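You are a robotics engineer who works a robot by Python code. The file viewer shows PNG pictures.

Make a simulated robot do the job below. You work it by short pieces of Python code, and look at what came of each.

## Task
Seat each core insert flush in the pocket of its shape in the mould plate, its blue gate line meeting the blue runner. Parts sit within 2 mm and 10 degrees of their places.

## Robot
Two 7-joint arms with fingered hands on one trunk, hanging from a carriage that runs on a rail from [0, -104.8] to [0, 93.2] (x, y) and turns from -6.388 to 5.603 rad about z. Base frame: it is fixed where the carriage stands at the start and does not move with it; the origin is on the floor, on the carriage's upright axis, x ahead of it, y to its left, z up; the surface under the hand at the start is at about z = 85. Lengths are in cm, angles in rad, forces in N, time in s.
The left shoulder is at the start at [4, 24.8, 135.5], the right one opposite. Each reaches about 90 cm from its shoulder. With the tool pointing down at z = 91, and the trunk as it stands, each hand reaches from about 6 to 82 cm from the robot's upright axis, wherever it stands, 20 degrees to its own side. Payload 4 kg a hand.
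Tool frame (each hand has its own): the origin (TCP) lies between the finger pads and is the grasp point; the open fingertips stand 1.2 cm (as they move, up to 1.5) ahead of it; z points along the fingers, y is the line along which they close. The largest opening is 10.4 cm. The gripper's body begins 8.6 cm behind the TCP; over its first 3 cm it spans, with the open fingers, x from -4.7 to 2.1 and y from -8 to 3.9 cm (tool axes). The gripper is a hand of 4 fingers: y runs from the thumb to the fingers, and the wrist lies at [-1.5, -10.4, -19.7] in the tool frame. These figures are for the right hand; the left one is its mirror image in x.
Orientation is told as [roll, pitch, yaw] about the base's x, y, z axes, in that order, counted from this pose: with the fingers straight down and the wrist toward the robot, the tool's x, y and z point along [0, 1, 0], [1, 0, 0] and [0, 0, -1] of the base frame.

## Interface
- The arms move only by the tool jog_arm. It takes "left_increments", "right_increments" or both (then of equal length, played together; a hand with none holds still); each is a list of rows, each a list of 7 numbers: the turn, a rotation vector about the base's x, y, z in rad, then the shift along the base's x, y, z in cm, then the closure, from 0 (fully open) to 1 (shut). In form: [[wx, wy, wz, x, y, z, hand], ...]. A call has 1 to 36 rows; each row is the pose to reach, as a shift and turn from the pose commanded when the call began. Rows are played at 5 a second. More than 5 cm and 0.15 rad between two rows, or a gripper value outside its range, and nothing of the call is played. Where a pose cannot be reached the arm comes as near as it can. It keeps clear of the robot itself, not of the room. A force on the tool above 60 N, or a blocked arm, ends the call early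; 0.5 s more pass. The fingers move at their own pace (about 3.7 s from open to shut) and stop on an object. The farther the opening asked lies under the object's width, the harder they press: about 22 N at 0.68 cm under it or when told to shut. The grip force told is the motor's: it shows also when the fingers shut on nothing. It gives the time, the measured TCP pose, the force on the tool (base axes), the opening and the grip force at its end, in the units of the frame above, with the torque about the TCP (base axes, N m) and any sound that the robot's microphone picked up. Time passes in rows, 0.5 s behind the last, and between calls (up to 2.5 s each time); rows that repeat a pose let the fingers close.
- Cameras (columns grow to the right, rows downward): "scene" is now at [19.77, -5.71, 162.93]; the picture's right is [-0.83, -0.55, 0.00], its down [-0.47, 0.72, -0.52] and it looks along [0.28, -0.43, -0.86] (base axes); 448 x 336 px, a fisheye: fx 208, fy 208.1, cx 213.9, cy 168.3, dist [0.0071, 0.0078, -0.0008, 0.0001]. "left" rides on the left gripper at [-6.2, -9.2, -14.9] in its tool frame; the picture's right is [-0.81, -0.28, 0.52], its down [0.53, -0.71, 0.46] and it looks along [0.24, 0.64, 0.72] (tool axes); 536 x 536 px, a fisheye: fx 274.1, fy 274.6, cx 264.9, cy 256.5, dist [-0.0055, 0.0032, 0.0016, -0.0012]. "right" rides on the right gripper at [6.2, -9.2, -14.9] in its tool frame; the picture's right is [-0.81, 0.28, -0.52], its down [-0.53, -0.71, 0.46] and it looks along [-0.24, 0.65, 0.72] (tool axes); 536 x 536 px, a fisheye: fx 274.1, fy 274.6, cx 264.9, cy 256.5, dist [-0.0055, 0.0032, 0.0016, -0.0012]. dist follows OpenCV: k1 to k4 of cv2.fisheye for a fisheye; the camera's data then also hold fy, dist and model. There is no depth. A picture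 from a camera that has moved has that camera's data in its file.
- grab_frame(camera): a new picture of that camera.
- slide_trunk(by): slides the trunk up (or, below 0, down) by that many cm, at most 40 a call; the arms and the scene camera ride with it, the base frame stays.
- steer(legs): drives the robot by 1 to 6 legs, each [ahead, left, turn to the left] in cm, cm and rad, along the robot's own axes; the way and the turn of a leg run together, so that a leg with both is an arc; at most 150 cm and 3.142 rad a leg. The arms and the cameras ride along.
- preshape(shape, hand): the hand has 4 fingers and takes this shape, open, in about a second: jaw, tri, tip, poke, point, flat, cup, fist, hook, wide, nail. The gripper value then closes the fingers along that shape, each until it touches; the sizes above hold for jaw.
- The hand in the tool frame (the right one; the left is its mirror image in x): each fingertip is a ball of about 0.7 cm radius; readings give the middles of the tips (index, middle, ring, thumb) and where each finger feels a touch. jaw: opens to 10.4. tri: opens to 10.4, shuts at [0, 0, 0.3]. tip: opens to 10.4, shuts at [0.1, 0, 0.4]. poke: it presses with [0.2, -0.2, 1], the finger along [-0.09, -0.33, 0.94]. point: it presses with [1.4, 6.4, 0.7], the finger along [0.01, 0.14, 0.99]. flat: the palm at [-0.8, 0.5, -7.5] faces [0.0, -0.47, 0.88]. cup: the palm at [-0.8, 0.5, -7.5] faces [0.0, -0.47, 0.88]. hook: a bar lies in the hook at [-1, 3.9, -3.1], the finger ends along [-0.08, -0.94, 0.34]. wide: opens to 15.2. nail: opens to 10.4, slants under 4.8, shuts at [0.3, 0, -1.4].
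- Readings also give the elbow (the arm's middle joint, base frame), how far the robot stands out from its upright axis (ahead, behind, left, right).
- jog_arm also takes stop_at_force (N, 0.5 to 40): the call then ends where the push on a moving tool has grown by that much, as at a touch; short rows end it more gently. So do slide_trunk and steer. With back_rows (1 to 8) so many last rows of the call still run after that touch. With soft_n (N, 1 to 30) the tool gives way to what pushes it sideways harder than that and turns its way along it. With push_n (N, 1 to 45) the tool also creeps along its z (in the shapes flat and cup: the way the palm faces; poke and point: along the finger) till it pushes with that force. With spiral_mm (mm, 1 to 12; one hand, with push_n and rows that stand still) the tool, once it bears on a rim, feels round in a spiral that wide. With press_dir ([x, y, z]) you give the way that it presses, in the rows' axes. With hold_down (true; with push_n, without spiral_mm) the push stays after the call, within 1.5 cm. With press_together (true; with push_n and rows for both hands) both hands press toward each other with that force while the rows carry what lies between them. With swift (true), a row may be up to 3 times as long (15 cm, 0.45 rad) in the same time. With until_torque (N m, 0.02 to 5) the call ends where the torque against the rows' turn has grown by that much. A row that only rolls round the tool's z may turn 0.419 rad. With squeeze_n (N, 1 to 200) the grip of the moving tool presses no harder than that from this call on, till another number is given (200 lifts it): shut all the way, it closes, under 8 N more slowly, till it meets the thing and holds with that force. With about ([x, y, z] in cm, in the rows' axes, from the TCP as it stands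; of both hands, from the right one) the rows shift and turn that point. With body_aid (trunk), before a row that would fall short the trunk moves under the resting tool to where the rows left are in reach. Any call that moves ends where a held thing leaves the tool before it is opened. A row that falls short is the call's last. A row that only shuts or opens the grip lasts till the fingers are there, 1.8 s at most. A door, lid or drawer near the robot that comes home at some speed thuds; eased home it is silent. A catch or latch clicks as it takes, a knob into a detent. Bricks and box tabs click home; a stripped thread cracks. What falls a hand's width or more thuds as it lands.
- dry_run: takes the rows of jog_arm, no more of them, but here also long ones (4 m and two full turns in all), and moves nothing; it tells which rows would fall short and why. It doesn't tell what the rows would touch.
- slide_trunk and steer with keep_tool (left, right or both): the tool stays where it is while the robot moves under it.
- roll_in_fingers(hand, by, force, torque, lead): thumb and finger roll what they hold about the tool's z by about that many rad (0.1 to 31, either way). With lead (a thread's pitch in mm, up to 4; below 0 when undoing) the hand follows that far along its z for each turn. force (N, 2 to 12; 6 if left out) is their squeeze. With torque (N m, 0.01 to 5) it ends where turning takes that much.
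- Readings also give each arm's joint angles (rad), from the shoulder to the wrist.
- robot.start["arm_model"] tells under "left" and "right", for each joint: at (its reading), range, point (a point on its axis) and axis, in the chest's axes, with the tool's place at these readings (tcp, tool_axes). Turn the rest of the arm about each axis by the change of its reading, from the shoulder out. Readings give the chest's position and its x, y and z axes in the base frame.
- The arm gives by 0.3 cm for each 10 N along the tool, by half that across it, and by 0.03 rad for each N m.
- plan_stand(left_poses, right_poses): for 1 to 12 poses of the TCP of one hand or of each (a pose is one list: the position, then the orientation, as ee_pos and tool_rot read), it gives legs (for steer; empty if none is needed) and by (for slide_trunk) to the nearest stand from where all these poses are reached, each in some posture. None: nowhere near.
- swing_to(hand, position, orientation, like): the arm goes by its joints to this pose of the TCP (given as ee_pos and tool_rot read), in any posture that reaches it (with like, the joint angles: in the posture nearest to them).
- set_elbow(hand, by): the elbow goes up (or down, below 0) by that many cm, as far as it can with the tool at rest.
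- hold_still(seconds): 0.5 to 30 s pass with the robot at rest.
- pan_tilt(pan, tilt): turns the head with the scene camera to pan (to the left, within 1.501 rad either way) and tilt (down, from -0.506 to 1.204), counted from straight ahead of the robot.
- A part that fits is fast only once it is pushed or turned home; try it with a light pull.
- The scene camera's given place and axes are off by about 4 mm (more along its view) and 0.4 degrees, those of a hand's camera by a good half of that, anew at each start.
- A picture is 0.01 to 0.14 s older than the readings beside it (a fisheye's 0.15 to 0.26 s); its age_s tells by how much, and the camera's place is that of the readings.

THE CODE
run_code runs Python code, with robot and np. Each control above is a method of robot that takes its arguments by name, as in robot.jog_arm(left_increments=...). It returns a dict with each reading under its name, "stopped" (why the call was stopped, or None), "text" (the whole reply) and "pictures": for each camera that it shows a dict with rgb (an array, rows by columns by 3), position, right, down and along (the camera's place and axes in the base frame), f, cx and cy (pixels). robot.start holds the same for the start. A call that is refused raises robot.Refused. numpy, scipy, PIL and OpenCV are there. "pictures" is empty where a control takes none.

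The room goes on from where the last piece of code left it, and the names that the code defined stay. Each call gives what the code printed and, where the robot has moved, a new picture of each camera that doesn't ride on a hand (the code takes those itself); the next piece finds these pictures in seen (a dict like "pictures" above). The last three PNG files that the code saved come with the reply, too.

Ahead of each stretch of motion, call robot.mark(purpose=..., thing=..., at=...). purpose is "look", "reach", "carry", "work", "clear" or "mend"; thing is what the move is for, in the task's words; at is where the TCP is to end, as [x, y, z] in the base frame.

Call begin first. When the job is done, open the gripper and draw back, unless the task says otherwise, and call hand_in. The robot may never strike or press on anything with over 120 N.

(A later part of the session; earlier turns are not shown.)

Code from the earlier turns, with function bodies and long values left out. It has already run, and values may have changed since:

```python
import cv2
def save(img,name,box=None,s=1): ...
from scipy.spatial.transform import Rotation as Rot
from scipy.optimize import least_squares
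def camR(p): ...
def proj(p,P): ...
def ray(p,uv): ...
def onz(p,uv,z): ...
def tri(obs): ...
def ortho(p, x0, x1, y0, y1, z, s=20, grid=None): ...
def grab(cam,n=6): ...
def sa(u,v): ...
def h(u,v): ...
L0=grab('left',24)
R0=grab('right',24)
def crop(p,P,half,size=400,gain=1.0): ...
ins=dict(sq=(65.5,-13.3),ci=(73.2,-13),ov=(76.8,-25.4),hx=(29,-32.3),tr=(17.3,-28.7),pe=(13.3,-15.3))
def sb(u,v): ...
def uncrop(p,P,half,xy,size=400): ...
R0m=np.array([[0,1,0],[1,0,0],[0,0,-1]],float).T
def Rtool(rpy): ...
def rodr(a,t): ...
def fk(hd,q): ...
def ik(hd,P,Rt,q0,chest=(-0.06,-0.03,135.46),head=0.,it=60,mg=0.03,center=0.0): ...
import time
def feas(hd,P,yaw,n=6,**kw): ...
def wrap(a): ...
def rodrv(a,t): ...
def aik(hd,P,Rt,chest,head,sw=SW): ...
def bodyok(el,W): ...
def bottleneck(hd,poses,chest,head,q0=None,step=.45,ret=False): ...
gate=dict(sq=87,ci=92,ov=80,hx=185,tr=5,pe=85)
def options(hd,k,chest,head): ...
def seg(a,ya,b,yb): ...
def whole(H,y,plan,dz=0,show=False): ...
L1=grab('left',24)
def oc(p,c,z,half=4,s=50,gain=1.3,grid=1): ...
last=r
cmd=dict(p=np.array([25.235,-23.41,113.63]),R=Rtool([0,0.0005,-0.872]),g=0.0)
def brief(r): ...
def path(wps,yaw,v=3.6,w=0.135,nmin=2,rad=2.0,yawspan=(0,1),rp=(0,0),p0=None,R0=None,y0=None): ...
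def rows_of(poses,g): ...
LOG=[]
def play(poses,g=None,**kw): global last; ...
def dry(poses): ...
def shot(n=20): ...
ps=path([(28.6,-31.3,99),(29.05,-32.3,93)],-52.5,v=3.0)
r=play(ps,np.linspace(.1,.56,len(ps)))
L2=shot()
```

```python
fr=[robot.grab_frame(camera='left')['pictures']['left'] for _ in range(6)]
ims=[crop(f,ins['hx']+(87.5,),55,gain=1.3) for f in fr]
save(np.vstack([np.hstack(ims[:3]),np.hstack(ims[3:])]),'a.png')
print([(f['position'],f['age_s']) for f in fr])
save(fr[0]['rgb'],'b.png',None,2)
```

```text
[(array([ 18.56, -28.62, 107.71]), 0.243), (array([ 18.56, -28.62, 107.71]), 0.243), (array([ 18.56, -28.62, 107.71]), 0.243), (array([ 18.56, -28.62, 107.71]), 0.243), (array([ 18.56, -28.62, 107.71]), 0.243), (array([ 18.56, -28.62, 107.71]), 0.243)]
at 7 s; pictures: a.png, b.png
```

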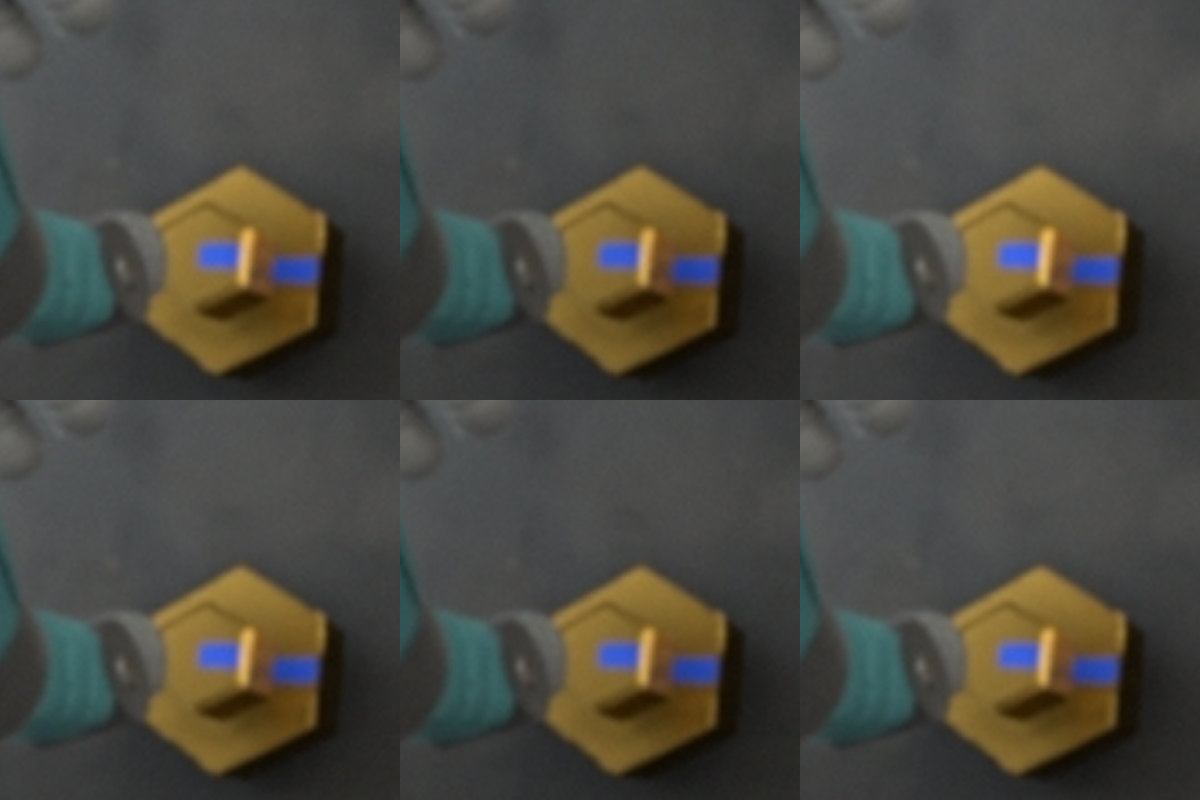

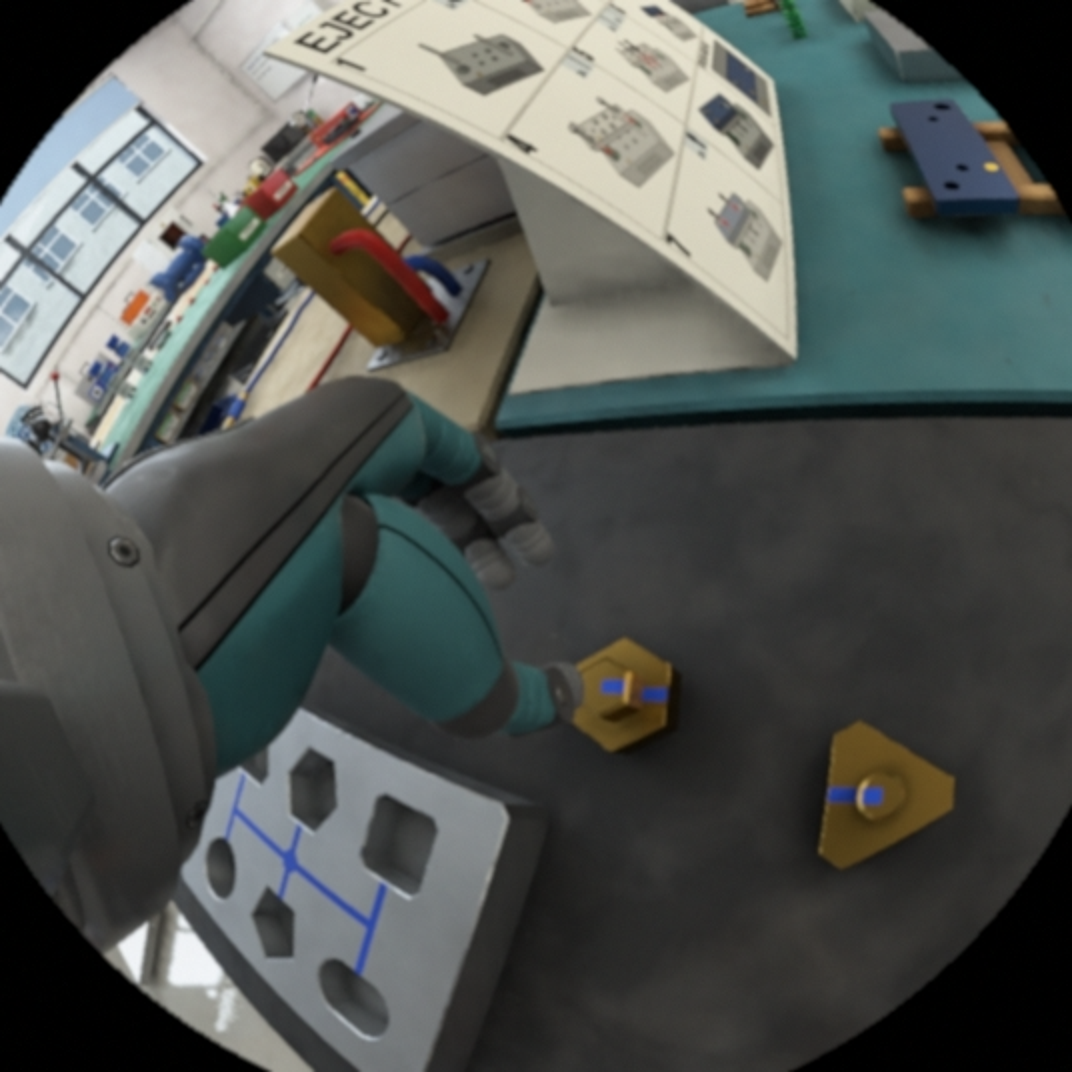

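```python
def grab(cam,n=6):
    ps=[robot.grab_frame(camera=cam)['pictures'][cam] for _ in range(n)]
    A=[np.asarray(a['rgb'],np.float32) for a in ps];B=[cv2.GaussianBlur(a/a.mean()*A[-1].mean(),(0,0),3) for a in A]
    keep=[i for i in range(n) if np.abs(B[i]-B[-1]).max()<22]
    if len(keep)<n: print('!! the view changed between frames; kept',keep)
    q=dict(ps[-1]);q['rgb']=np.mean([A[i] for i in keep],0);return q
L2=shot()
ins['hx']=(28.1,-31.0)
save(np.hstack([oc(L2,ins['hx'],86.9),oc(L2,ins['hx'],88.8),oc(L2,ins['tr'],86.9)]),'b.png')
save(np.vstack([ortho(L0,29,57,-26,-7,88.2,40,1),ortho(L2,29,57,-26,-7,88.2,40,1)]),'a.png')
```

```text
at 7 s; pictures: b.png, a.png
```

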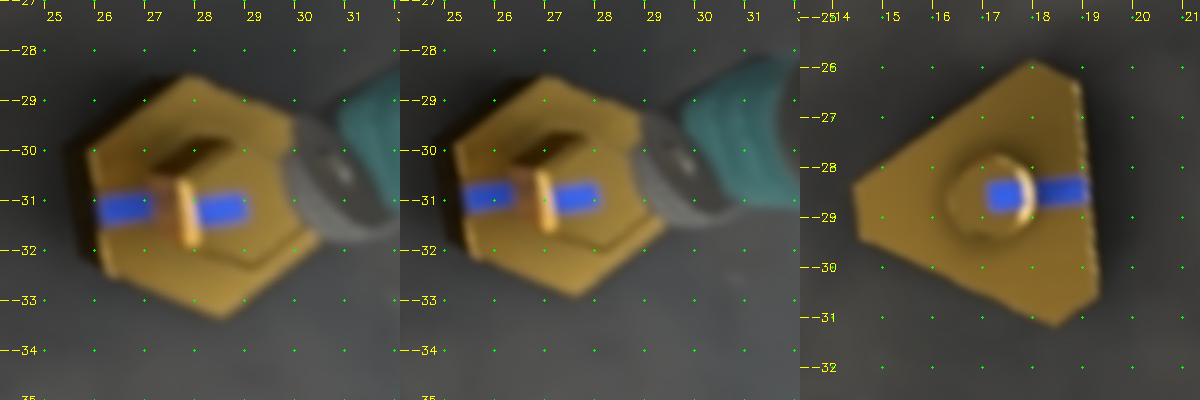

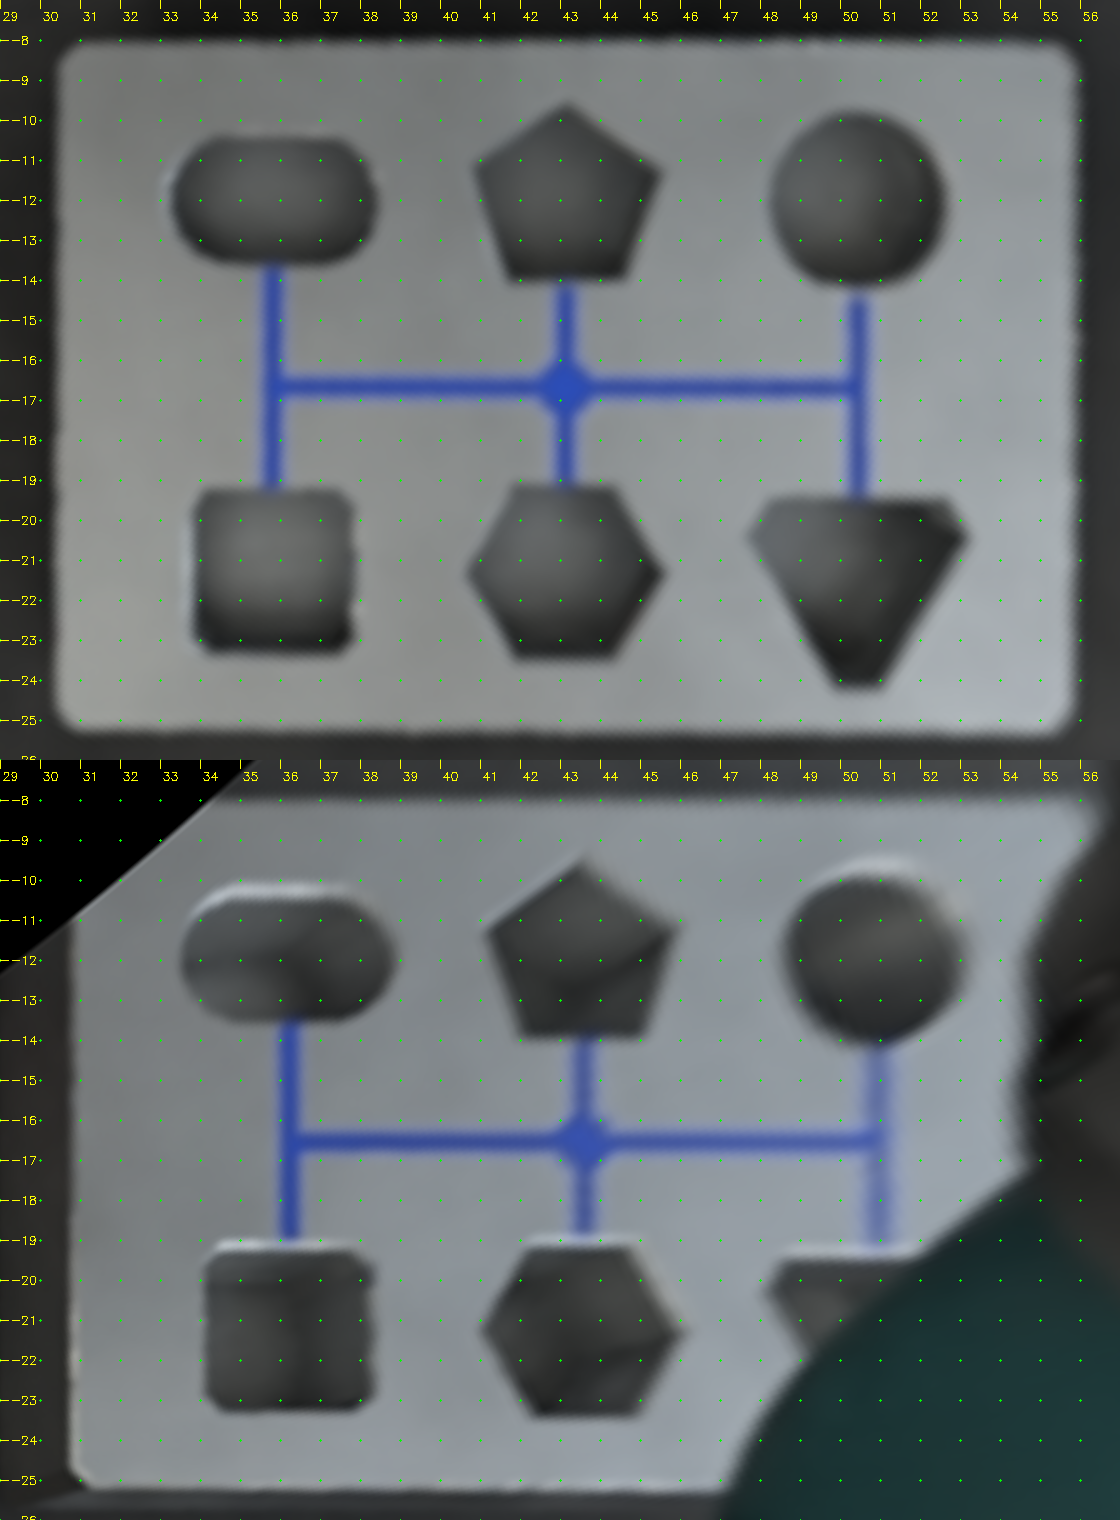

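```python
from scipy.ndimage import map_coordinates,gaussian_filter1d
def polyhalf(hs,step=.2,trim=.3):
    # hs: (angle deg, distance) half planes in order
    P=[];N=[];n=len(hs);nv=[np.array([np.cos(np.radians(a)),np.sin(np.radians(a))]) for a,_ in hs]
    V=[np.linalg.solve(np.array([nv[i-1],nv[i]]),[hs[i-1][1],hs[i][1]]) for i in range(n)]
    for i in range(n):
        a,b=V[i],V[(i+1)%n];l=np.linalg.norm(b-a)
        for t in np.linspace(trim,l-trim,max(2,int((l-2*trim)/step)+1)): P.append(a+(b-a)*t/l);N.append(nv[i])
    return np.array(P),np.array(N)
def stadium(r,hl):
    P=[];N=[]
    for a in np.radians(np.arange(4,360,8)):
        n=np.array([np.cos(a),np.sin(a)]);P.append(n*r+[0,hl*np.sign(n[1])]);N.append(n)
    if hl:
        for s in(1,-1):
            for y in np.arange(-hl+.1,hl,.2): P.append(np.array([s*r,y]));N.append(np.array([s,0.]))
    return np.array(P),np.array(N)
SH=dict(hx=polyhalf([(a,2.1) for a in range(0,360,60)]),pe=polyhalf([(a,2.0) for a in range(0,360,72)]),
        sq=polyhalf([(a,2.0) for a in range(0,360,90)],trim=.7),tr=polyhalf([(a,1.8 if a%120==0 else 2.85) for a in range(0,360,60)]),
        ci=stadium(2.15,0),ov=stadium(1.55,1.0))
def R2(t): return np.array([[np.cos(t),-np.sin(t)],[np.sin(t),np.cos(t)]])
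def place(P2,pose): 
    return np.c_[P2@R2(pose[3]).T+pose[:2],np.full(len(P2),pose[2])]
def chan(p,kind):
    a=(np.asarray(p['rgb'],float)/255)**1.0*255
    if kind=='lum': return a.mean(2)
    if kind=='dark': return -a.mean(2)
    if kind=='warm': return a[...,0]-a[...,2]
    if kind=='blue': return a[...,2]-(a[...,0]+a[...,1])/2
def imgn(p,X,N3,T3):
    uv=proj(p,X);t=proj(p,X+T3*.02)-uv;n=np.c_[t[:,1],-t[:,0]];n/=np.linalg.norm(n,axis=1)[:,None]
    sc=((proj(p,X+N3*.02)-uv)*n).sum(1)/.02;return uv,n*np.sign(sc)[:,None],np.abs(sc)
def edges(p,X,N3,kind,rg=3.,thr=2.,up=(0,0,1)):
    uv,n,sc=imgn(p,X,N3,np.cross(up,N3));s=np.arange(-rg-1,rg+1.01,.1);I=chan(p,kind)
    pts=uv[:,None]+n[:,None]*s[None,:,None];v=map_coordinates(I,[pts[...,1],pts[...,0]],order=3,mode='nearest')
    g=-gaussian_filter1d(v,5,axis=1,order=1)*10;g=g[:,10:-10];s=s[10:-10];i=g.argmax(1)
    ok=(g.max(1)>thr)&(i>0)&(i<len(s)-1);return uv+n*s[i][:,None],n,ok
def ridges(p,X,N3,hw=.75):
    uv,n,sc=imgn(p,X,N3,np.cross([0,0,1],N3));s=np.linspace(-1,1,61)[None]*np.maximum(hw*sc,4)[:,None];I=chan(p,'blue')
    pts=uv[:,None]+n[:,None]*s[...,None];v=map_coordinates(I,[pts[...,1],pts[...,0]],order=3,mode='nearest')
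    lum=map_coordinates(np.asarray(p['rgb'],float)[...,0],[pts[...,1],pts[...,0]],order=1,mode='nearest')
    base=np.maximum(v[:,:3].mean(1),v[:,-3:].mean(1));pkv=v.max(1)-base;w=np.maximum(v-(base+.3*pkv)[:,None],0)
    ok=(pkv>30)&(np.abs(np.log((lum[:,0]+1)/(lum[:,-1]+1)))<.15)
    return uv+n*((w*s).sum(1)/(w.sum(1)+1e-9))[:,None],n,ok
MNT=np.zeros(6)
def adj(p,m=None,d=np.zeros(6)):
    m=MNT if m is None else m;Rt=Rtool(p['rot']);q=dict(p)
    C=camR(p)@Rot.from_rotvec(Rt@m[3:]+d[3:]).as_matrix().T
    q.update(position=p['position']+Rt@m[:3]+d[:3],right=C[0],down=C[1],along=C[2]);return q
# runner: (column, dx, y, nx, ny)
RUN=np.array([(0,s*x,0,0,1) for s in(1,-1) for x in np.arange(1.5,6.5,.35)]+[(c,0,s*y,1,0) for c in(-1,0,1) for s in(1,-1) for y in np.arange(1.3 if c==0 else .9,2.15,.2)],float)
def runpts(sp): return np.c_[RUN[:,0]*sp+RUN[:,1],RUN[:,2]]
CELL=dict(ov=(-1,1),pe=(0,1),ci=(1,1),sq=(-1,-1),hx=(0,-1),tr=(1,-1))
PL=np.array([43.1,-16.65,88.5,-0.002,7.28,4.62])
def pocket(k,pl=None):
    pl=PL if pl is None else pl;c,rw=CELL[k];return np.r_[pl[:2]+R2(pl[3])@[c*pl[4],rw*pl[5]],pl[2],pl[3]-rw*np.pi/2]
def n3(N,t): return np.c_[N@R2(t).T,np.zeros(len(N))]
OBJ={'hx0':['hx',np.array([29.05,-32.3,86.9,np.radians(187.5)])],'hx':['hx',np.array([28.2,-30.95,86.9,np.radians(187.5)])],
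     'tr':['tr',np.array([17.35,-28.65,86.9,np.radians(5)])],'pe':['pe',np.array([13.65,-15.4,86.9,np.radians(89.5)])],
     'ci':['ci',np.array([73.7,-13.1,86.9,np.radians(92)])],'sq':['sq',np.array([65.95,-13.5,86.9,np.radians(84)])],'ov':['ov',np.array([77.2,-25.7,86.9,np.radians(80)])]}
KIND=dict(hx='warm',tr='warm',pe='warm',ci='warm',sq='lum',ov='lum')
VIEWS={'L0':(L0,['run']),'L1':(L1,['run','hx0','tr','pe']),'L2':(L2,['run','hx','tr'])};DV={}
def bundle(iters=3,verbose=True):
    global MNT,PL
    vs=list(VIEWS);os_=sorted({o for v in vs for o in VIEWS[v][1] if o!='run'})
    for v in vs: DV.setdefault(v,np.zeros(6))
    for it in range(iters):
        obs=[]
        for vi,v in enumerate(vs):
            q=adj(VIEWS[v][0],MNT,DV[v])
            for o in VIEWS[v][1]:
                if o=='run': uv,n,ok=ridges(q,place(runpts(PL[4]),PL),n3(RUN[:,3:],PL[3]))
                else:
                    k,po=OBJ[o];uv,n,ok=edges(q,place(SH[k][0],po),n3(SH[k][1],po[3]),KIND[k],thr=4)
                if ok.sum()>2: obs.append((vi,o,uv[ok],n[ok],ok))
        nv=len(vs);no=len(os_);zb=OBJ['tr'][1][2]
        x0=np.r_[MNT,PL[:5],zb,np.concatenate([DV[v] for v in vs]),np.concatenate([OBJ[o][1][[0,1,3]] for o in os_]),np.zeros(len(obs))]
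        def f(x,split=False):
            qs=[adj(VIEWS[v][0],x[:6],x[12+6*i:18+6*i]) for i,v in enumerate(vs)];out=[]
            for j,(vi,o,uv,n,ok) in enumerate(obs):
                if o=='run': X=place(runpts(x[10])[ok],x[6:10])
                else:
                    a=x[12+6*nv+3*os_.index(o):][:3];P,N=SH[OBJ[o][0]];X=place((P+N*x[12+6*nv+3*no+j])[ok],np.array([a[0],a[1],x[11],a[2]]))
                out.append(((proj(qs[vi],X)-uv)*n).sum(1))
            if split: return out
            e=np.concatenate(out);e=np.sign(e)*.4*np.sqrt(np.log1p((e/.4)**2))
            return np.r_[e/.5,x[:3]/.22,x[3:6]/.004,x[12:12+6*nv]/np.tile([.05]*3+[.001]*3,nv),x[-len(obs):]/.1]
        s=least_squares(f,x0);x=s.x;MNT=x[:6];PL[:5]=x[6:11]
        for i,v in enumerate(vs): DV[v]=x[12+6*i:18+6*i]
        for o in OBJ: OBJ[o][1][2]=x[11]
        for i,o in enumerate(os_): OBJ[o][1][[0,1,3]]=x[12+6*nv+3*i:][:3]
    sd=np.sqrt(np.diag(np.linalg.inv(s.jac.T@s.jac)))
    print('mount',MNT.round(4),'sd',sd[:6].round(4));print('plate',PL.round(4),'sd',sd[6:11].round(3),'body top %.2f sd %.2f'%(x[11],sd[11]))
    if verbose:
        for j,(e,(vi,o,*_)) in enumerate(zip(f(x,True),obs)): print('  ',vs[vi],o,len(e),'rms %.2f'%np.sqrt((e**2).mean()),'grow %.3f'%x[12+6*nv+3*no+j])
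        for v in vs: print('  ',v,DV[v].round(3))
    for o in os_: print(o,OBJ[o][1][:3].round(2),'%.1f'%np.degrees(OBJ[o][1][3]))
bundle()
def fit2d(q,k,po,kind,rg=3.,thr=3,mask=None):
    P,N=SH[k];x=np.r_[po[0],po[1],po[3],0.]
    for it in range(4):
        uv,n,ok=edges(q,place(P+N*x[3],np.r_[x[:2],po[2],x[2]]),n3(N,x[2]),kind,rg=rg if it<2 else 2,thr=thr)
        if mask is not None: ok&=mask(uv)
        f=lambda x:np.r_[((proj(q,place(P+N*x[3],np.r_[x[:2],po[2],x[2]]))-uv)*n).sum(1)[ok],(x[2]-po[3])*(100 if k=='ci' else .1)]
        x=least_squares(f,x,loss='cauchy',f_scale=.4).x
    return np.r_[x[:2],po[2],x[2]],x[3],ok.sum(),np.sqrt((f(x)**2).mean())
for v in('L0','L2'):
    q=adj(VIEWS[v][0],MNT,DV[v])
    for k in CELL:
        po,g,n,e=fit2d(q,k,pocket(k),'dark');print(v,k,(po-pocket(k)).round(3),'grow %.3f'%g,n,round(e,2))
for v in VIEWS:
    p=VIEWS[v][0];print(v,(Rtool(p['rot']).T@(p['position']-p['tcp'])).round(2),(camR(p)@Rtool(p['rot']))[2].round(4))
```

```text
mount [-0.2277  0.1588 -0.0006  0.0018 -0.0004 -0.0011] sd [0.135  0.1622 0.22   0.0027 0.002  0.0034]
plate [ 43.2231 -16.897   88.4065  -0.0009   7.2789   4.62  ] sd [0.223 0.152 0.276 0.004 0.038] body top 86.73 sd 0.39
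   L0 run 68 rms 0.03 grow -0.000
   L1 run 9 rms 0.07 grow 0.000
   L1 hx0 56 rms 0.18 grow 0.100
   L1 tr 62 rms 0.25 grow 0.112
   L1 pe 56 rms 0.14 grow 0.047
   L2 run 67 rms 0.05 grow 0.000
   L2 hx 50 rms 0.83 grow 0.068
   L2 tr 64 rms 0.55 grow 0.094
   L0 [ 0.016  0.002 -0.001  0.    -0.     0.   ]
   L1 [-0.009  0.002 -0.022  0.     0.     0.   ]
   L2 [-0.008 -0.005  0.022  0.    -0.    -0.   ]
hx [ 28.14 -31.19  86.73] 187.9
hx0 [ 29.01 -32.48  86.73] 187.9
pe [ 13.49 -15.63  86.73] 89.5
tr [ 17.16 -28.84  86.73] 5.4
L0 ov [ 0.047  0.005  0.    -0.019] grow 0.037 65 0.18
L0 pe [-0.002  0.035  0.    -0.002] grow -0.005 60 0.17
L0 ci [-0.029  0.03   0.     0.   ] grow 0.045 45 0.2
L0 sq [ 0.048  0.039  0.    -0.004] grow 0.030 54 0.32
L0 hx [-0.006  0.021  0.    -0.001] grow 0.046 60 0.18
L0 tr [-0.001 -0.005  0.    -0.002] grow 0.094 66 0.24
L2 ov [-0.109 -0.116  0.     0.   ] grow 0.008 65 0.33
L2 pe [-0.081 -0.098  0.     0.007] grow -0.020 60 0.21
L2 ci [-0.177 -0.089  0.     0.   ] grow -0.023 45 0.26
L2 sq [-0.062 -0.073  0.     0.006] grow 0.009 55 0.43
L2 hx [-0.092 -0.082  0.     0.002] grow 0.016 60 0.3
L2 tr [-0.014 -0.115  0.     0.007] grow 0.055 28 0.33
L0 [ -6.03  -9.27 -14.9 ] [0.2451 0.6446 0.7241]
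L1 [ -6.23  -9.3  -14.67] [0.2457 0.6445 0.7241]
L2 [ -6.09  -9.17 -14.73] [0.2428 0.6452 0.7244]
at 7 s; pictures: none, as the robot has not moved
```

```python
def overlay(q,center,half,items,size=600,gain=1.3):
    im=crop(q,center,half,size,gain).copy();u,v=proj(q,np.array(center,float));s=size/(2*half)
    for X,c in items:
        for a in proj(q,np.atleast_2d(X)): cv2.circle(im,(int(round((a[0]-u)*s+size/2)),int(round((a[1]-v)*s+size/2))),1,c,-1)
    return im
def tipsw(r): return np.array(r['left_fingertips'])@Rtool(r['left_tool_rot']).T+r['left_ee_pos']
def balls(q,r):
    out=[]
    for c in tipsw(r)[[0,1,3]]:
        d=c-q['position'];d/=np.linalg.norm(d);a=np.cross(d,[1,0,0]);a/=np.linalg.norm(a);b=np.cross(d,a)
        out+=[c+.7*(a*np.cos(t)+b*np.sin(t)) for t in np.linspace(0,2*np.pi,24)]
    return np.array(out)
r2=last
Lc=shot(4);print(fit2d(adj(Lc),'hx',OBJ['hx'][1],'warm'))
robot.mark(purpose='reach',thing='hexagonal core insert',at=[28.15,-31.15,88.2])
ps=path([(28.15,-31.15,91.0),(28.15,-31.15,88.2)],-52.1,v=1.2)
r=play(ps,stop_at_force=4)
L3=shot()
save(np.hstack([overlay(adj(L),np.array(rr['left_ee_pos'])-[0,0,1],75,[(balls(adj(L),rr),(255,0,0)),(place(SH['hx'][0],OBJ['hx'][1]),(0,255,0))]) for L,rr in((L2,r2),(L3,r))]),'a.png')
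print(fit2d(adj(L3),'hx',OBJ['hx'][1],'warm'))
```

```text
(array([ 28.13103888, -31.18266164,  86.72750843,   3.27695972]), np.float64(0.0659291506363214), np.int64(47), np.float64(0.36579488864480464))
t 9.9 stop: None | pos [28.11, -31.18, 88.14] rot [0.002, -0.002, -0.912] yaw°-52.3 F [-1.1, -0.3, -0.5] M [0.03, 0.01, -0.01] w 4.45 gf 0.0
   tips [[-1.01, 2.93, 0.33], [0.91, 3.02, 0.35], [2.53, -0.72, -5.49], [-0.01, -2.97, 0.2]] q [0.539, -0.003, -1.011, 1.332, -0.087, -1.26, 1.0] el [31.26, 12.26, 108.34] chest [-0.08, 15.07, 135.33]
    left joints allow a turn about the tool's z of : [2.094, -0.524]
   cmd [ 28.15 -31.15  88.2 ] err [-0.04 -0.03 -0.06]
(array([63.84718586, 13.41927027, 86.72750843,  3.27974999]), np.float64(-49.6297978131079), np.int64(0), np.float64(5.102173838977819e-08))
at 10 s; pictures: scene, a.png
```

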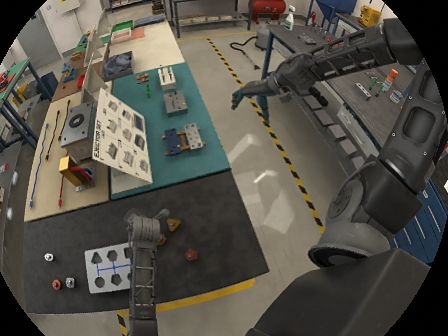

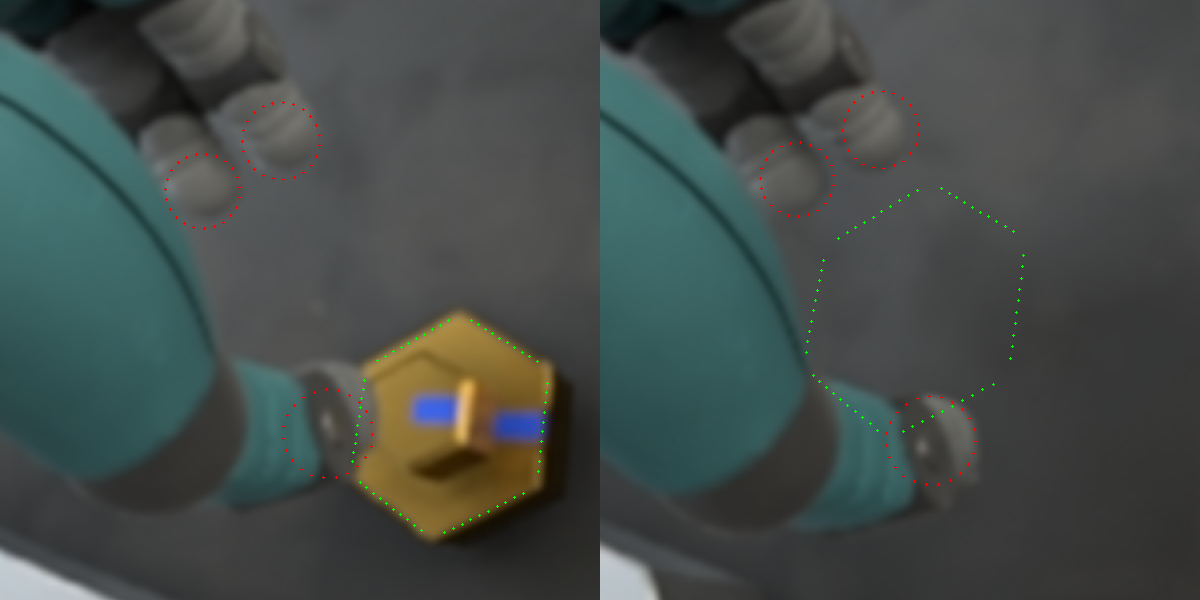

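```python
L3b=shot()
save(np.hstack([L3['rgb'],L3b['rgb']]),'a.png',None,1.5)
S3=grab('scene',4)
save(ortho(S3,0,60,-45,-5,86.8,18,5),'b.png')
print(last['text'])
```

```text
time: 9.9
left_ee_pos: [28.11, -31.18, 88.14]
left_tool_rot: [0.002, -0.002, -0.912]
left_wrist_force: [-1.1, -0.3, -0.5]
left_moment: [0.03, 0.01, -0.01]
left_grip_width: 4.45
left_grip_force: 0.0
left_shape: tri
left_fingertips: [[-1.01, 2.93, 0.33], [0.91, 3.02, 0.35], [2.53, -0.72, -5.49], [-0.01, -2.97, 0.2]]
left_joint angles: [0.539, -0.003, -1.011, 1.332, -0.087, -1.26, 1.0]
left_elbow: [31.26, 12.26, 108.34]
right_ee_pos: [-16.63, -46.38, 117.11]
right_tool_rot: [0.0, 0.001, -0.871]
right_wrist_force: [-0.1, 0.4, 0.8]
right_moment: [-0.01, 0.01, 0.06]
right_grip_width: 10.38
right_grip_force: 0.1
right_shape: jaw
right_fingertips: [[0.62, 5.83, 0.32], [-1.03, 5.86, 0.35], [-2.77, 5.84, 0.03], [0.0, -5.95, 0.17]]
right_joint angles: [0.143, 2.562, -0.853, 2.197, 0.239, 0.204, 1.92]
right_elbow: [-32.46, -15.15, 161.3]
left joints allow a turn about the tool's z of: [2.094, -0.524]
trunk travel left (down, up): [-47.6, 28.7]
robot x, y, heading: [0.1, 14.71, -0.876]
stands out: [60.0, 9.4, 31.7, 58.9]
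chest position: [-0.08, 15.07, 135.33]
chest axes: [[0.6426, -0.7662, -0.0001], [0.7662, 0.6426, 0.0], [0.0001, 0.0, 1.0]]
head pan, tilt: [-0.988, 1.03]
at 10 s; pictures: a.png, b.png
```

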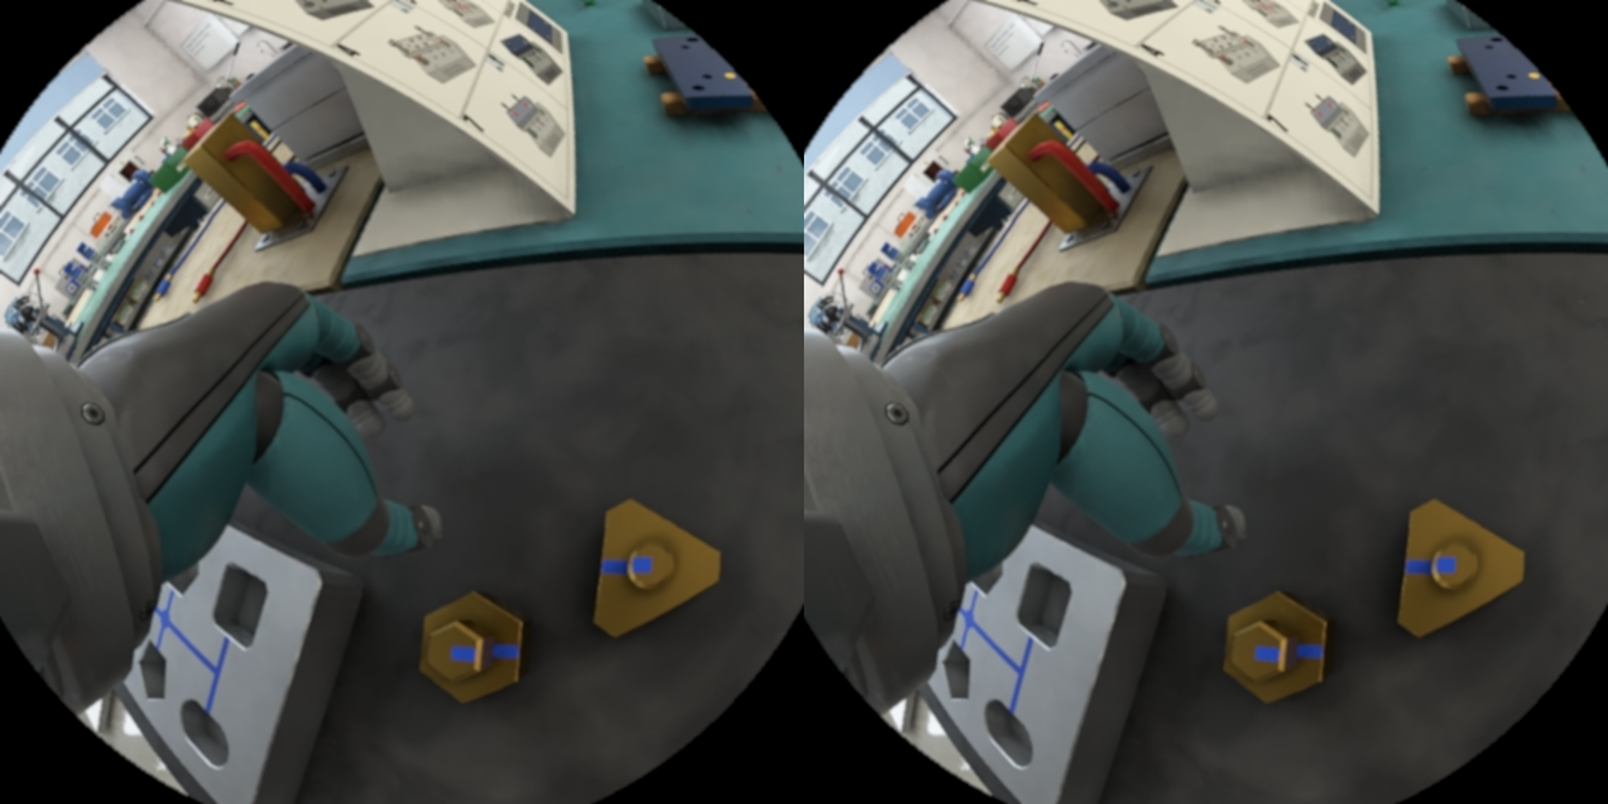

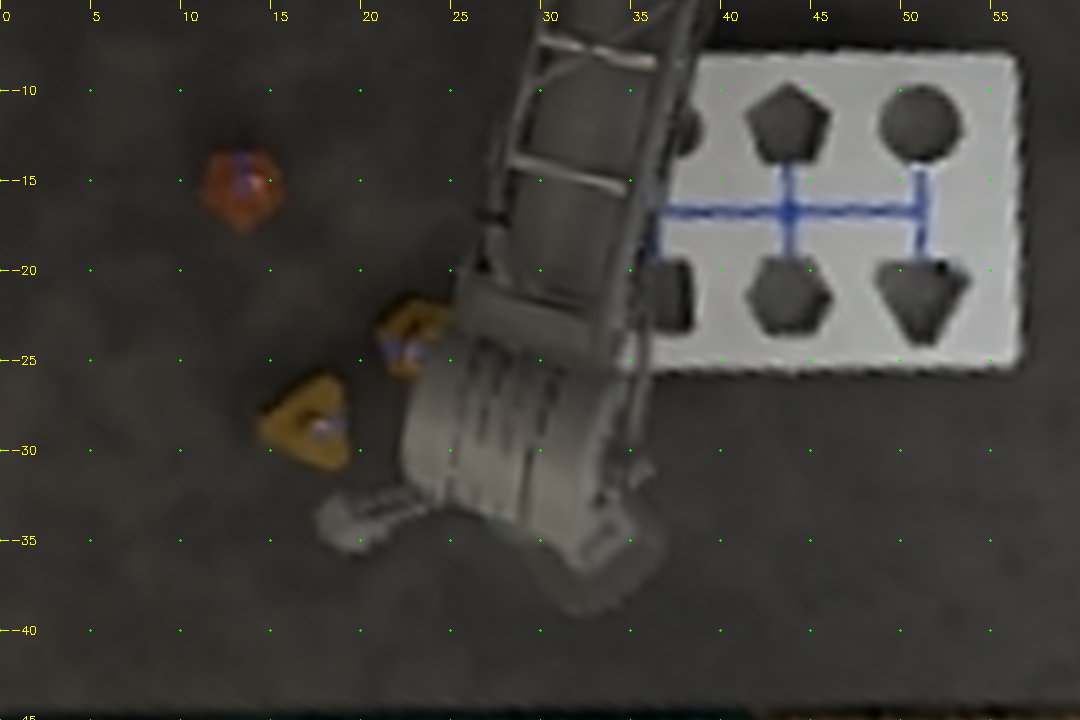

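```python
c=onz(adj(L3),[(471/1.5,647/1.5)],86.75)[0];print(c)
OBJ['hx1']=OBJ.pop('hx');VIEWS['L2']=(L2,['run','hx1','tr'])
po=np.r_[c,np.radians(187.5)]
L3c=shot()
for L in(L3,L3b,L3c):
    a=fit2d(adj(L),'hx',po,'warm');print(a,np.degrees(a[0][3]))
OBJ['hx']=['hx',a[0]];VIEWS['L3']=(L3c,['run','hx','tr'])
bundle()
```

```text
[ 23.16251055 -24.2366125   86.75      ]
(array([ 23.25342539, -24.18038005,  86.75      ,   3.3581357 ]), np.float64(0.025587763378154556), np.int64(58), np.float64(0.2684037814090135)) 192.40700269845775
(array([ 23.25261157, -24.17969466,  86.75      ,   3.35867598]), np.float64(0.02458293297394935), np.int64(58), np.float64(0.26479406132897854)) 192.43795851349313
(array([ 23.25377846, -24.18007559,  86.75      ,   3.35856232]), np.float64(0.024502741591588887), np.int64(58), np.float64(0.27118123897529245)) 192.43144629494807
mount [-0.2994  0.4182 -0.0007  0.0034 -0.0001 -0.0008] sd [0.1301 0.1405 0.22   0.0022 0.0017 0.0033]
plate [ 43.4797 -16.973   88.1339  -0.0013   7.326    4.62  ] sd [0.171 0.146 0.246 0.004 0.027] body top 86.64 sd 0.33
   L0 run 68 rms 0.03 grow 0.000
   L1 run 9 rms 0.06 grow -0.000
   L1 hx0 56 rms 0.18 grow 0.102
   L1 tr 62 rms 0.25 grow 0.116
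   L1 pe 56 rms 0.15 grow 0.050
   L2 run 67 rms 0.06 grow -0.000
   L2 hx1 50 rms 0.83 grow 0.063
   L2 tr 63 rms 0.56 grow 0.093
   L3 run 38 rms 0.06 grow 0.000
   L3 hx 58 rms 0.28 grow 0.054
   L3 tr 64 rms 0.64 grow 0.066
   L0 [ 0.027  0.014  0.002  0.    -0.     0.   ]
   L1 [-0.014  0.028 -0.025  0.     0.001  0.   ]
   L2 [-0.006  0.057 -0.087  0.     0.001  0.   ]
   L3 [-0.008 -0.099  0.11  -0.    -0.    -0.   ]
hx [ 23.42 -24.46  86.64] 192.5
hx0 [ 29.1  -32.64  86.64] 187.9
hx1 [ 28.19 -31.34  86.64] 187.9
pe [ 13.56 -15.76  86.64] 89.6
tr [ 17.23 -29.    86.64] 5.5
at 10 s; pictures: none, as the robot has not moved
```

```python
robot.mark(purpose='mend',thing='hexagonal core insert, which slid away',at=[23.3,-24.25,88.2])
ps=path([(28.15,-31.15,92.0),(23.3,-24.25,92.0)],-47.6,v=2.5)
r=play(ps)
L4=shot()
print(fit2d(adj(L4),'hx',OBJ['hx'][1],'warm'))
ALL=[L0,L1,L2,L3c,L4]
for p in ALL: print((Rtool(p['rot']).T@(p['position']-p['tcp'])).round(2),(camR(p)@Rtool(p['rot']))[2].round(4))
save(L4['rgb'],'a.png',None,1.5)
```

```text
t 11.8 stop: None | pos [23.22, -24.27, 92.01] rot [-0.006, 0.002, -0.834] yaw°-47.8 F [-0.3, 0.4, -0.3] M [0.0, 0.01, 0.0] w 4.45 gf 0.0
   tips [[-1.01, 2.93, 0.33], [0.91, 3.02, 0.35], [2.53, -0.72, -5.49], [-0.01, -2.97, 0.2]] q [0.417, 0.079, -1.072, 1.688, -0.173, -1.525, 1.112] el [30.92, 16.86, 106.27] chest [-0.07, 15.07, 135.34]
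    left joints allow a turn about the tool's z of : [4.014, -0.524]
   cmd [ 23.3  -24.25  92.  ] err [-0.08 -0.02  0.01]
(array([ 23.53552393, -24.31433817,  86.63783412,   3.35664689]), np.float64(0.09746017773001427), np.int64(50), np.float64(0.5470280611754736))
[ -6.03  -9.27 -14.9 ] [0.2451 0.6446 0.7241]
[ -6.23  -9.3  -14.67] [0.2457 0.6445 0.7241]
[ -6.09  -9.17 -14.73] [0.2428 0.6452 0.7244]
[ -5.97  -9.34 -14.87] [0.2459 0.6443 0.7242]
[ -6.14  -9.34 -14.85] [0.2442 0.6448 0.7243]
at 12 s; pictures: scene, a.png
```

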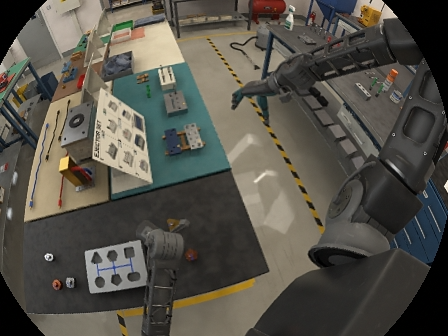

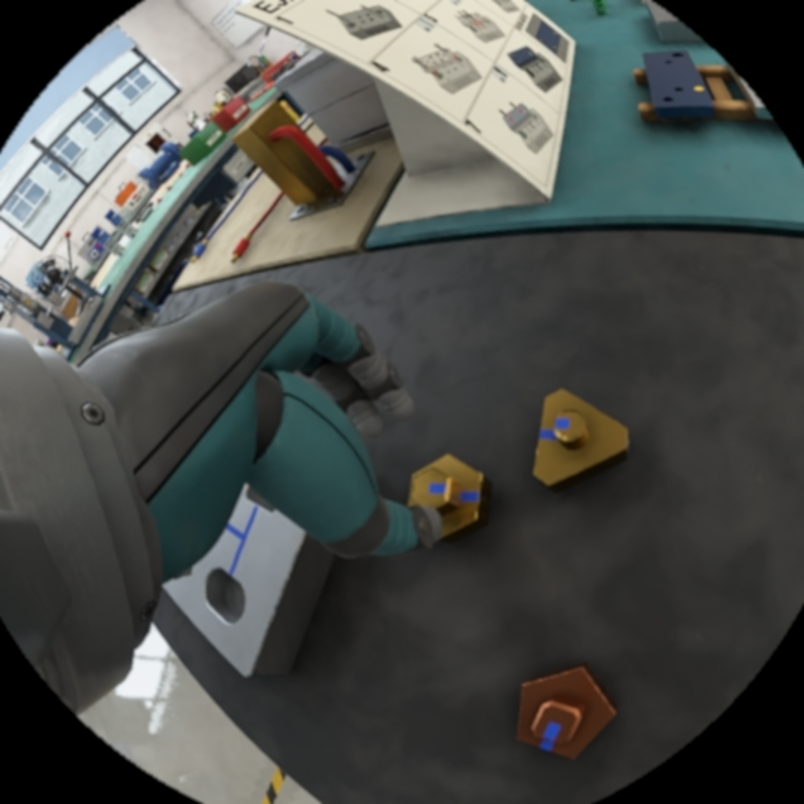

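```python
def fuse():
    for p in ALL:
        if 'raw' not in p: p['raw']=(p['position'].copy(),camR(p))
    off=np.mean([Rtool(p['rot']).T@(p['raw'][0]-p['tcp']) for p in ALL]+[np.array([-6.2,-9.2,-14.9])]*6,0)
    Cm=Rot.from_matrix([p['raw'][1]@Rtool(p['rot']) for p in ALL]).mean().as_matrix()
    for p in ALL:
        Rt=Rot.from_matrix([Rtool(p['rot']),p['raw'][1].T@Cm]).mean().as_matrix();C=Cm@Rt.T
        pos=.5*(p['raw'][0]+p['tcp']+Rt@off);p.update(position=pos,right=C[0],down=C[1],along=C[2],T=pos-Rt@off,Rt=Rt)
fuse()
VIEWS['L4']=(L4,['run','hx','tr','pe'])
bundle()
```

```text
mount [-0.2874  0.3981  0.0012  0.0062 -0.0003  0.0009] sd [0.1232 0.1244 0.2199 0.0019 0.0015 0.0031]
plate [ 43.3198 -17.0335  88.2984  -0.0035   7.2837   4.62  ] sd [0.139 0.139 0.237 0.004 0.021] body top 86.59 sd 0.23
   L0 run 68 rms 0.03 grow -0.000
   L1 run 8 rms 0.09 grow 0.000
   L1 hx0 56 rms 0.18 grow 0.106
   L1 tr 62 rms 0.24 grow 0.122
   L1 pe 56 rms 0.14 grow 0.061
   L2 run 67 rms 0.06 grow -0.000
   L2 hx1 50 rms 0.85 grow 0.073
   L2 tr 63 rms 0.52 grow 0.103
   L3 run 38 rms 0.05 grow 0.000
   L3 hx 58 rms 0.32 grow 0.075
   L3 tr 64 rms 0.60 grow 0.083
   L4 run 18 rms 0.06 grow -0.000
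   L4 hx 50 rms 0.66 grow 0.077
   L4 tr 63 rms 0.37 grow 0.096
   L4 pe 56 rms 0.13 grow 0.053
   L0 [ 0.025  0.015 -0.002  0.    -0.     0.   ]
   L1 [-0.021  0.044  0.006  0.001  0.001  0.   ]
   L2 [-0.012  0.006 -0.086 -0.     0.001 -0.   ]
   L3 [-0.001 -0.007  0.224  0.    -0.001 -0.   ]
   L4 [ 0.009 -0.058 -0.143 -0.     0.     0.   ]
hx [ 23.43 -24.38  86.59] 192.3
hx0 [ 29.04 -32.59  86.59] 187.8
hx1 [ 28.17 -31.32  86.59] 187.8
pe [ 13.48 -15.62  86.59] 89.7
tr [ 17.16 -28.94  86.59] 5.3
at 12 s; pictures: none, as the robot has not moved
```

```python
t0=time.time()
for i in range(16):
    L=shot(16);print(i,L['position'],L['age_s'],fit2d(adj(L),'pe',OBJ['pe'][1],'warm')[0].round(3),fit2d(adj(L),'hx',OBJ['hx'][1],'warm')[0].round(3))
    if time.time()-t0>100: break
print(time.time()-t0)
```

```text
0 [ 12.48 -21.44 106.92] 0.231 [ 13.448 -15.47   86.586   1.567] [ 23.492 -24.277  86.586   3.353]
1 [ 12.48 -21.44 106.92] 0.231 [ 13.448 -15.472  86.586   1.567] [ 23.491 -24.278  86.586   3.355]
2 [ 12.48 -21.44 106.92] 0.231 [ 13.448 -15.47   86.586   1.566] [ 23.491 -24.279  86.586   3.353]
3 [ 12.48 -21.44 106.92] 0.231 [ 13.448 -15.471  86.586   1.567] [ 23.493 -24.277  86.586   3.355]
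!! the view changed between frames; kept [0, 1, 3, 4, 5, 6, 7, 9, 12, 13, 14, 15]
4 [ 12.48 -21.44 106.92] 0.231 [ 13.449 -15.471  86.586   1.566] [ 23.492 -24.278  86.586   3.352]
5 [ 12.48 -21.44 106.92] 0.231 [ 13.447 -15.472  86.586   1.567] [ 23.494 -24.279  86.586   3.354]
6 [ 12.48 -21.44 106.92] 0.231 [ 13.447 -15.471  86.586   1.564] [ 23.494 -24.276  86.586   3.354]
7 [ 12.48 -21.44 106.92] 0.231 [ 13.448 -15.47   86.586   1.566] [ 23.494 -24.278  86.586   3.354]
8 [ 12.48 -21.44 106.92] 0.231 [ 13.447 -15.471  86.586   1.567] [ 23.493 -24.277  86.586   3.357]
9 [ 12.48 -21.44 106.92] 0.231 [ 13.449 -15.471  86.586   1.566] [ 23.492 -24.279  86.586   3.356]
101.8406982421875
at 12 s; pictures: none, as the robot has not moved
```

```python
import inspect
SIG={'L2':[.05,.05,.15],'L3':[.05,.05,.3],'L4':[.15,.2,.08]}
def bundle(iters=3,verbose=True):
    global MNT,PL
    fuse()
    vs=list(VIEWS);os_=sorted({o for v in vs for o in VIEWS[v][1] if o!='run'})
    for v in vs: DV.setdefault(v,np.zeros(6))
    sig=np.concatenate([SIG.get(v,[.04]*3)+[.003 if v in SIG else .001]*3 for v in vs])
    for it in range(iters):
        obs=[]
        for vi,v in enumerate(vs):
            q=adj(VIEWS[v][0],MNT,DV[v])
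            for o in VIEWS[v][1]:
                if o=='run': uv,n,ok=ridges(q,place(runpts(PL[4]),PL),n3(RUN[:,3:],PL[3]))
                else:
                    k,po=OBJ[o];uv,n,ok=edges(q,place(SH[k][0],po),n3(SH[k][1],po[3]),KIND[k],thr=4)
                if ok.sum()>2: obs.append((vi,o,uv[ok],n[ok],ok))
        nv=len(vs);no=len(os_);zb=OBJ['tr'][1][2]
        x0=np.r_[MNT,PL[:5],zb,np.concatenate([DV[v] for v in vs]),np.concatenate([OBJ[o][1][[0,1,3]] for o in os_]),np.zeros(len(obs))]
        def f(x,split=False):
            qs=[adj(VIEWS[v][0],x[:6],x[12+6*i:18+6*i]) for i,v in enumerate(vs)];out=[]
            for j,(vi,o,uv,n,ok) in enumerate(obs):
                if o=='run': X=place(runpts(x[10])[ok],x[6:10])
                else:
                    a=x[12+6*nv+3*os_.index(o):][:3];P,N=SH[OBJ[o][0]];X=place((P+N*x[12+6*nv+3*no+j])[ok],np.array([a[0],a[1],x[11],a[2]]))
                out.append(((proj(qs[vi],X)-uv)*n).sum(1))
            if split: return out
            e=np.concatenate(out);e=np.sign(e)*.4*np.sqrt(np.log1p((e/.4)**2))
            return np.r_[e/.5,x[:3]/.2,x[3:6]/.004,x[12:12+6*nv]/sig,x[-len(obs):]/.1]
        s=least_squares(f,x0,max_nfev=40);x=s.x;MNT=x[:6];PL[:5]=x[6:11]
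        for i,v in enumerate(vs): DV[v]=x[12+6*i:18+6*i]
        for o in OBJ: OBJ[o][1][2]=x[11]
        for i,o in enumerate(os_): OBJ[o][1][[0,1,3]]=x[12+6*nv+3*i:][:3]
    sd=np.sqrt(np.diag(np.linalg.inv(s.jac.T@s.jac+1e-6*np.eye(len(x)))))
    print('mount',MNT.round(4),'sd',sd[:6].round(4));print('plate',PL.round(4),'sd',sd[6:11].round(3),'body top %.2f sd %.2f'%(x[11],sd[11]))
    if verbose:
        print(' | '.join('%s %s %d %.2f'%(vs[vi],o,len(e),np.sqrt((e**2).mean())) for e,(vi,o,*_) in zip(f(x,True),obs)))
        for v in vs: print('  ',v,DV[v].round(3))
    for o in os_: print(o,OBJ[o][1][:3].round(2),'%.1f'%np.degrees(OBJ[o][1][3]),end='; ')
    print()
bundle()
def ease(ps):
    (Pa,Ea),(Pb,Eb)=ps[-2:];return ps[:-1]+[(Pb+.06*(Pa-Pb),Eb+.06*(Ea-Eb)),ps[-1]]
c=OBJ['hx'][1]
if np.hypot(c[0]-23.35,c[1]+24.3)<.3:
    robot.mark(purpose='reach',thing='hexagonal core insert',at=[float(c[0]),float(c[1]),88.15])
    r=play(ease(path([(c[0],c[1],88.15)],np.degrees(c[3])-240,v=1.2)),stop_at_force=4)
    L5=shot(12);ALL.append(L5);fuse()
    save(overlay(adj(L5),np.array(r['left_ee_pos'])-[0,0,1],75,[(balls(adj(L5),r),(255,0,0)),(place(SH['hx'][0],OBJ['hx'][1]),(0,255,0))]),'a.png')
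```

```text
mount [-0.1154  0.1406  0.0002  0.004  -0.0011 -0.0003] sd [0.1279 0.1305 0.2    0.0019 0.0016 0.0033]
plate [ 43.0744 -16.8595  88.6606  -0.002    7.2233   4.62  ] sd [0.143 0.142 0.238 0.004 0.026] body top 86.93 sd 0.24
L0 run 68 0.03 | L1 run 8 0.06 | L1 hx0 56 0.18 | L1 tr 62 0.26 | L1 pe 56 0.14 | L2 run 67 0.04 | L2 hx1 50 0.82 | L2 tr 64 0.57 | L3 run 38 0.03 | L3 hx 58 0.29 | L3 tr 64 0.61 | L4 run 18 0.06 | L4 hx 50 0.75 | L4 tr 63 0.41 | L4 pe 56 0.13
   L0 [ 0.008  0.003 -0.002  0.    -0.     0.   ]
   L1 [-0.011  0.013 -0.01   0.     0.001  0.   ]
   L2 [-0.026 -0.014  0.088  0.    -0.    -0.   ]
   L3 [ 0.027 -0.003  0.515 -0.002  0.001 -0.001]
   L4 [ 0.038 -0.155 -0.012  0.    -0.002  0.   ]
hx [ 23.39 -24.15  86.93] 192.3; hx0 [ 28.96 -32.31  86.93] 187.9; hx1 [ 28.09 -31.04  86.93] 187.7; pe [ 13.5  -15.51  86.93] 89.7; tr [ 17.16 -28.7   86.93] 5.4; 
t 13.9 stop: None | pos [23.42, -24.11, 88.15] rot [-0.005, 0.004, -0.834] yaw°-47.8 F [0.6, -0.4, 1.2] M [0.01, 0.0, 0.0] w 4.45 gf 0.0
   tips [[-1.01, 2.93, 0.33], [0.91, 3.02, 0.35], [2.53, -0.72, -5.49], [-0.01, -2.97, 0.2]] q [0.389, 0.082, -1.086, 1.602, -0.199, -1.431, 1.141] el [30.56, 17.34, 105.79] chest [-0.07, 15.07, 135.34]
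    left joints allow a turn about the tool's z of : [3.316, -0.524]
   cmd [ 23.39 -24.15  88.15] err [0.03 0.04 0.  ]
at 14 s; pictures: scene, a.png
```

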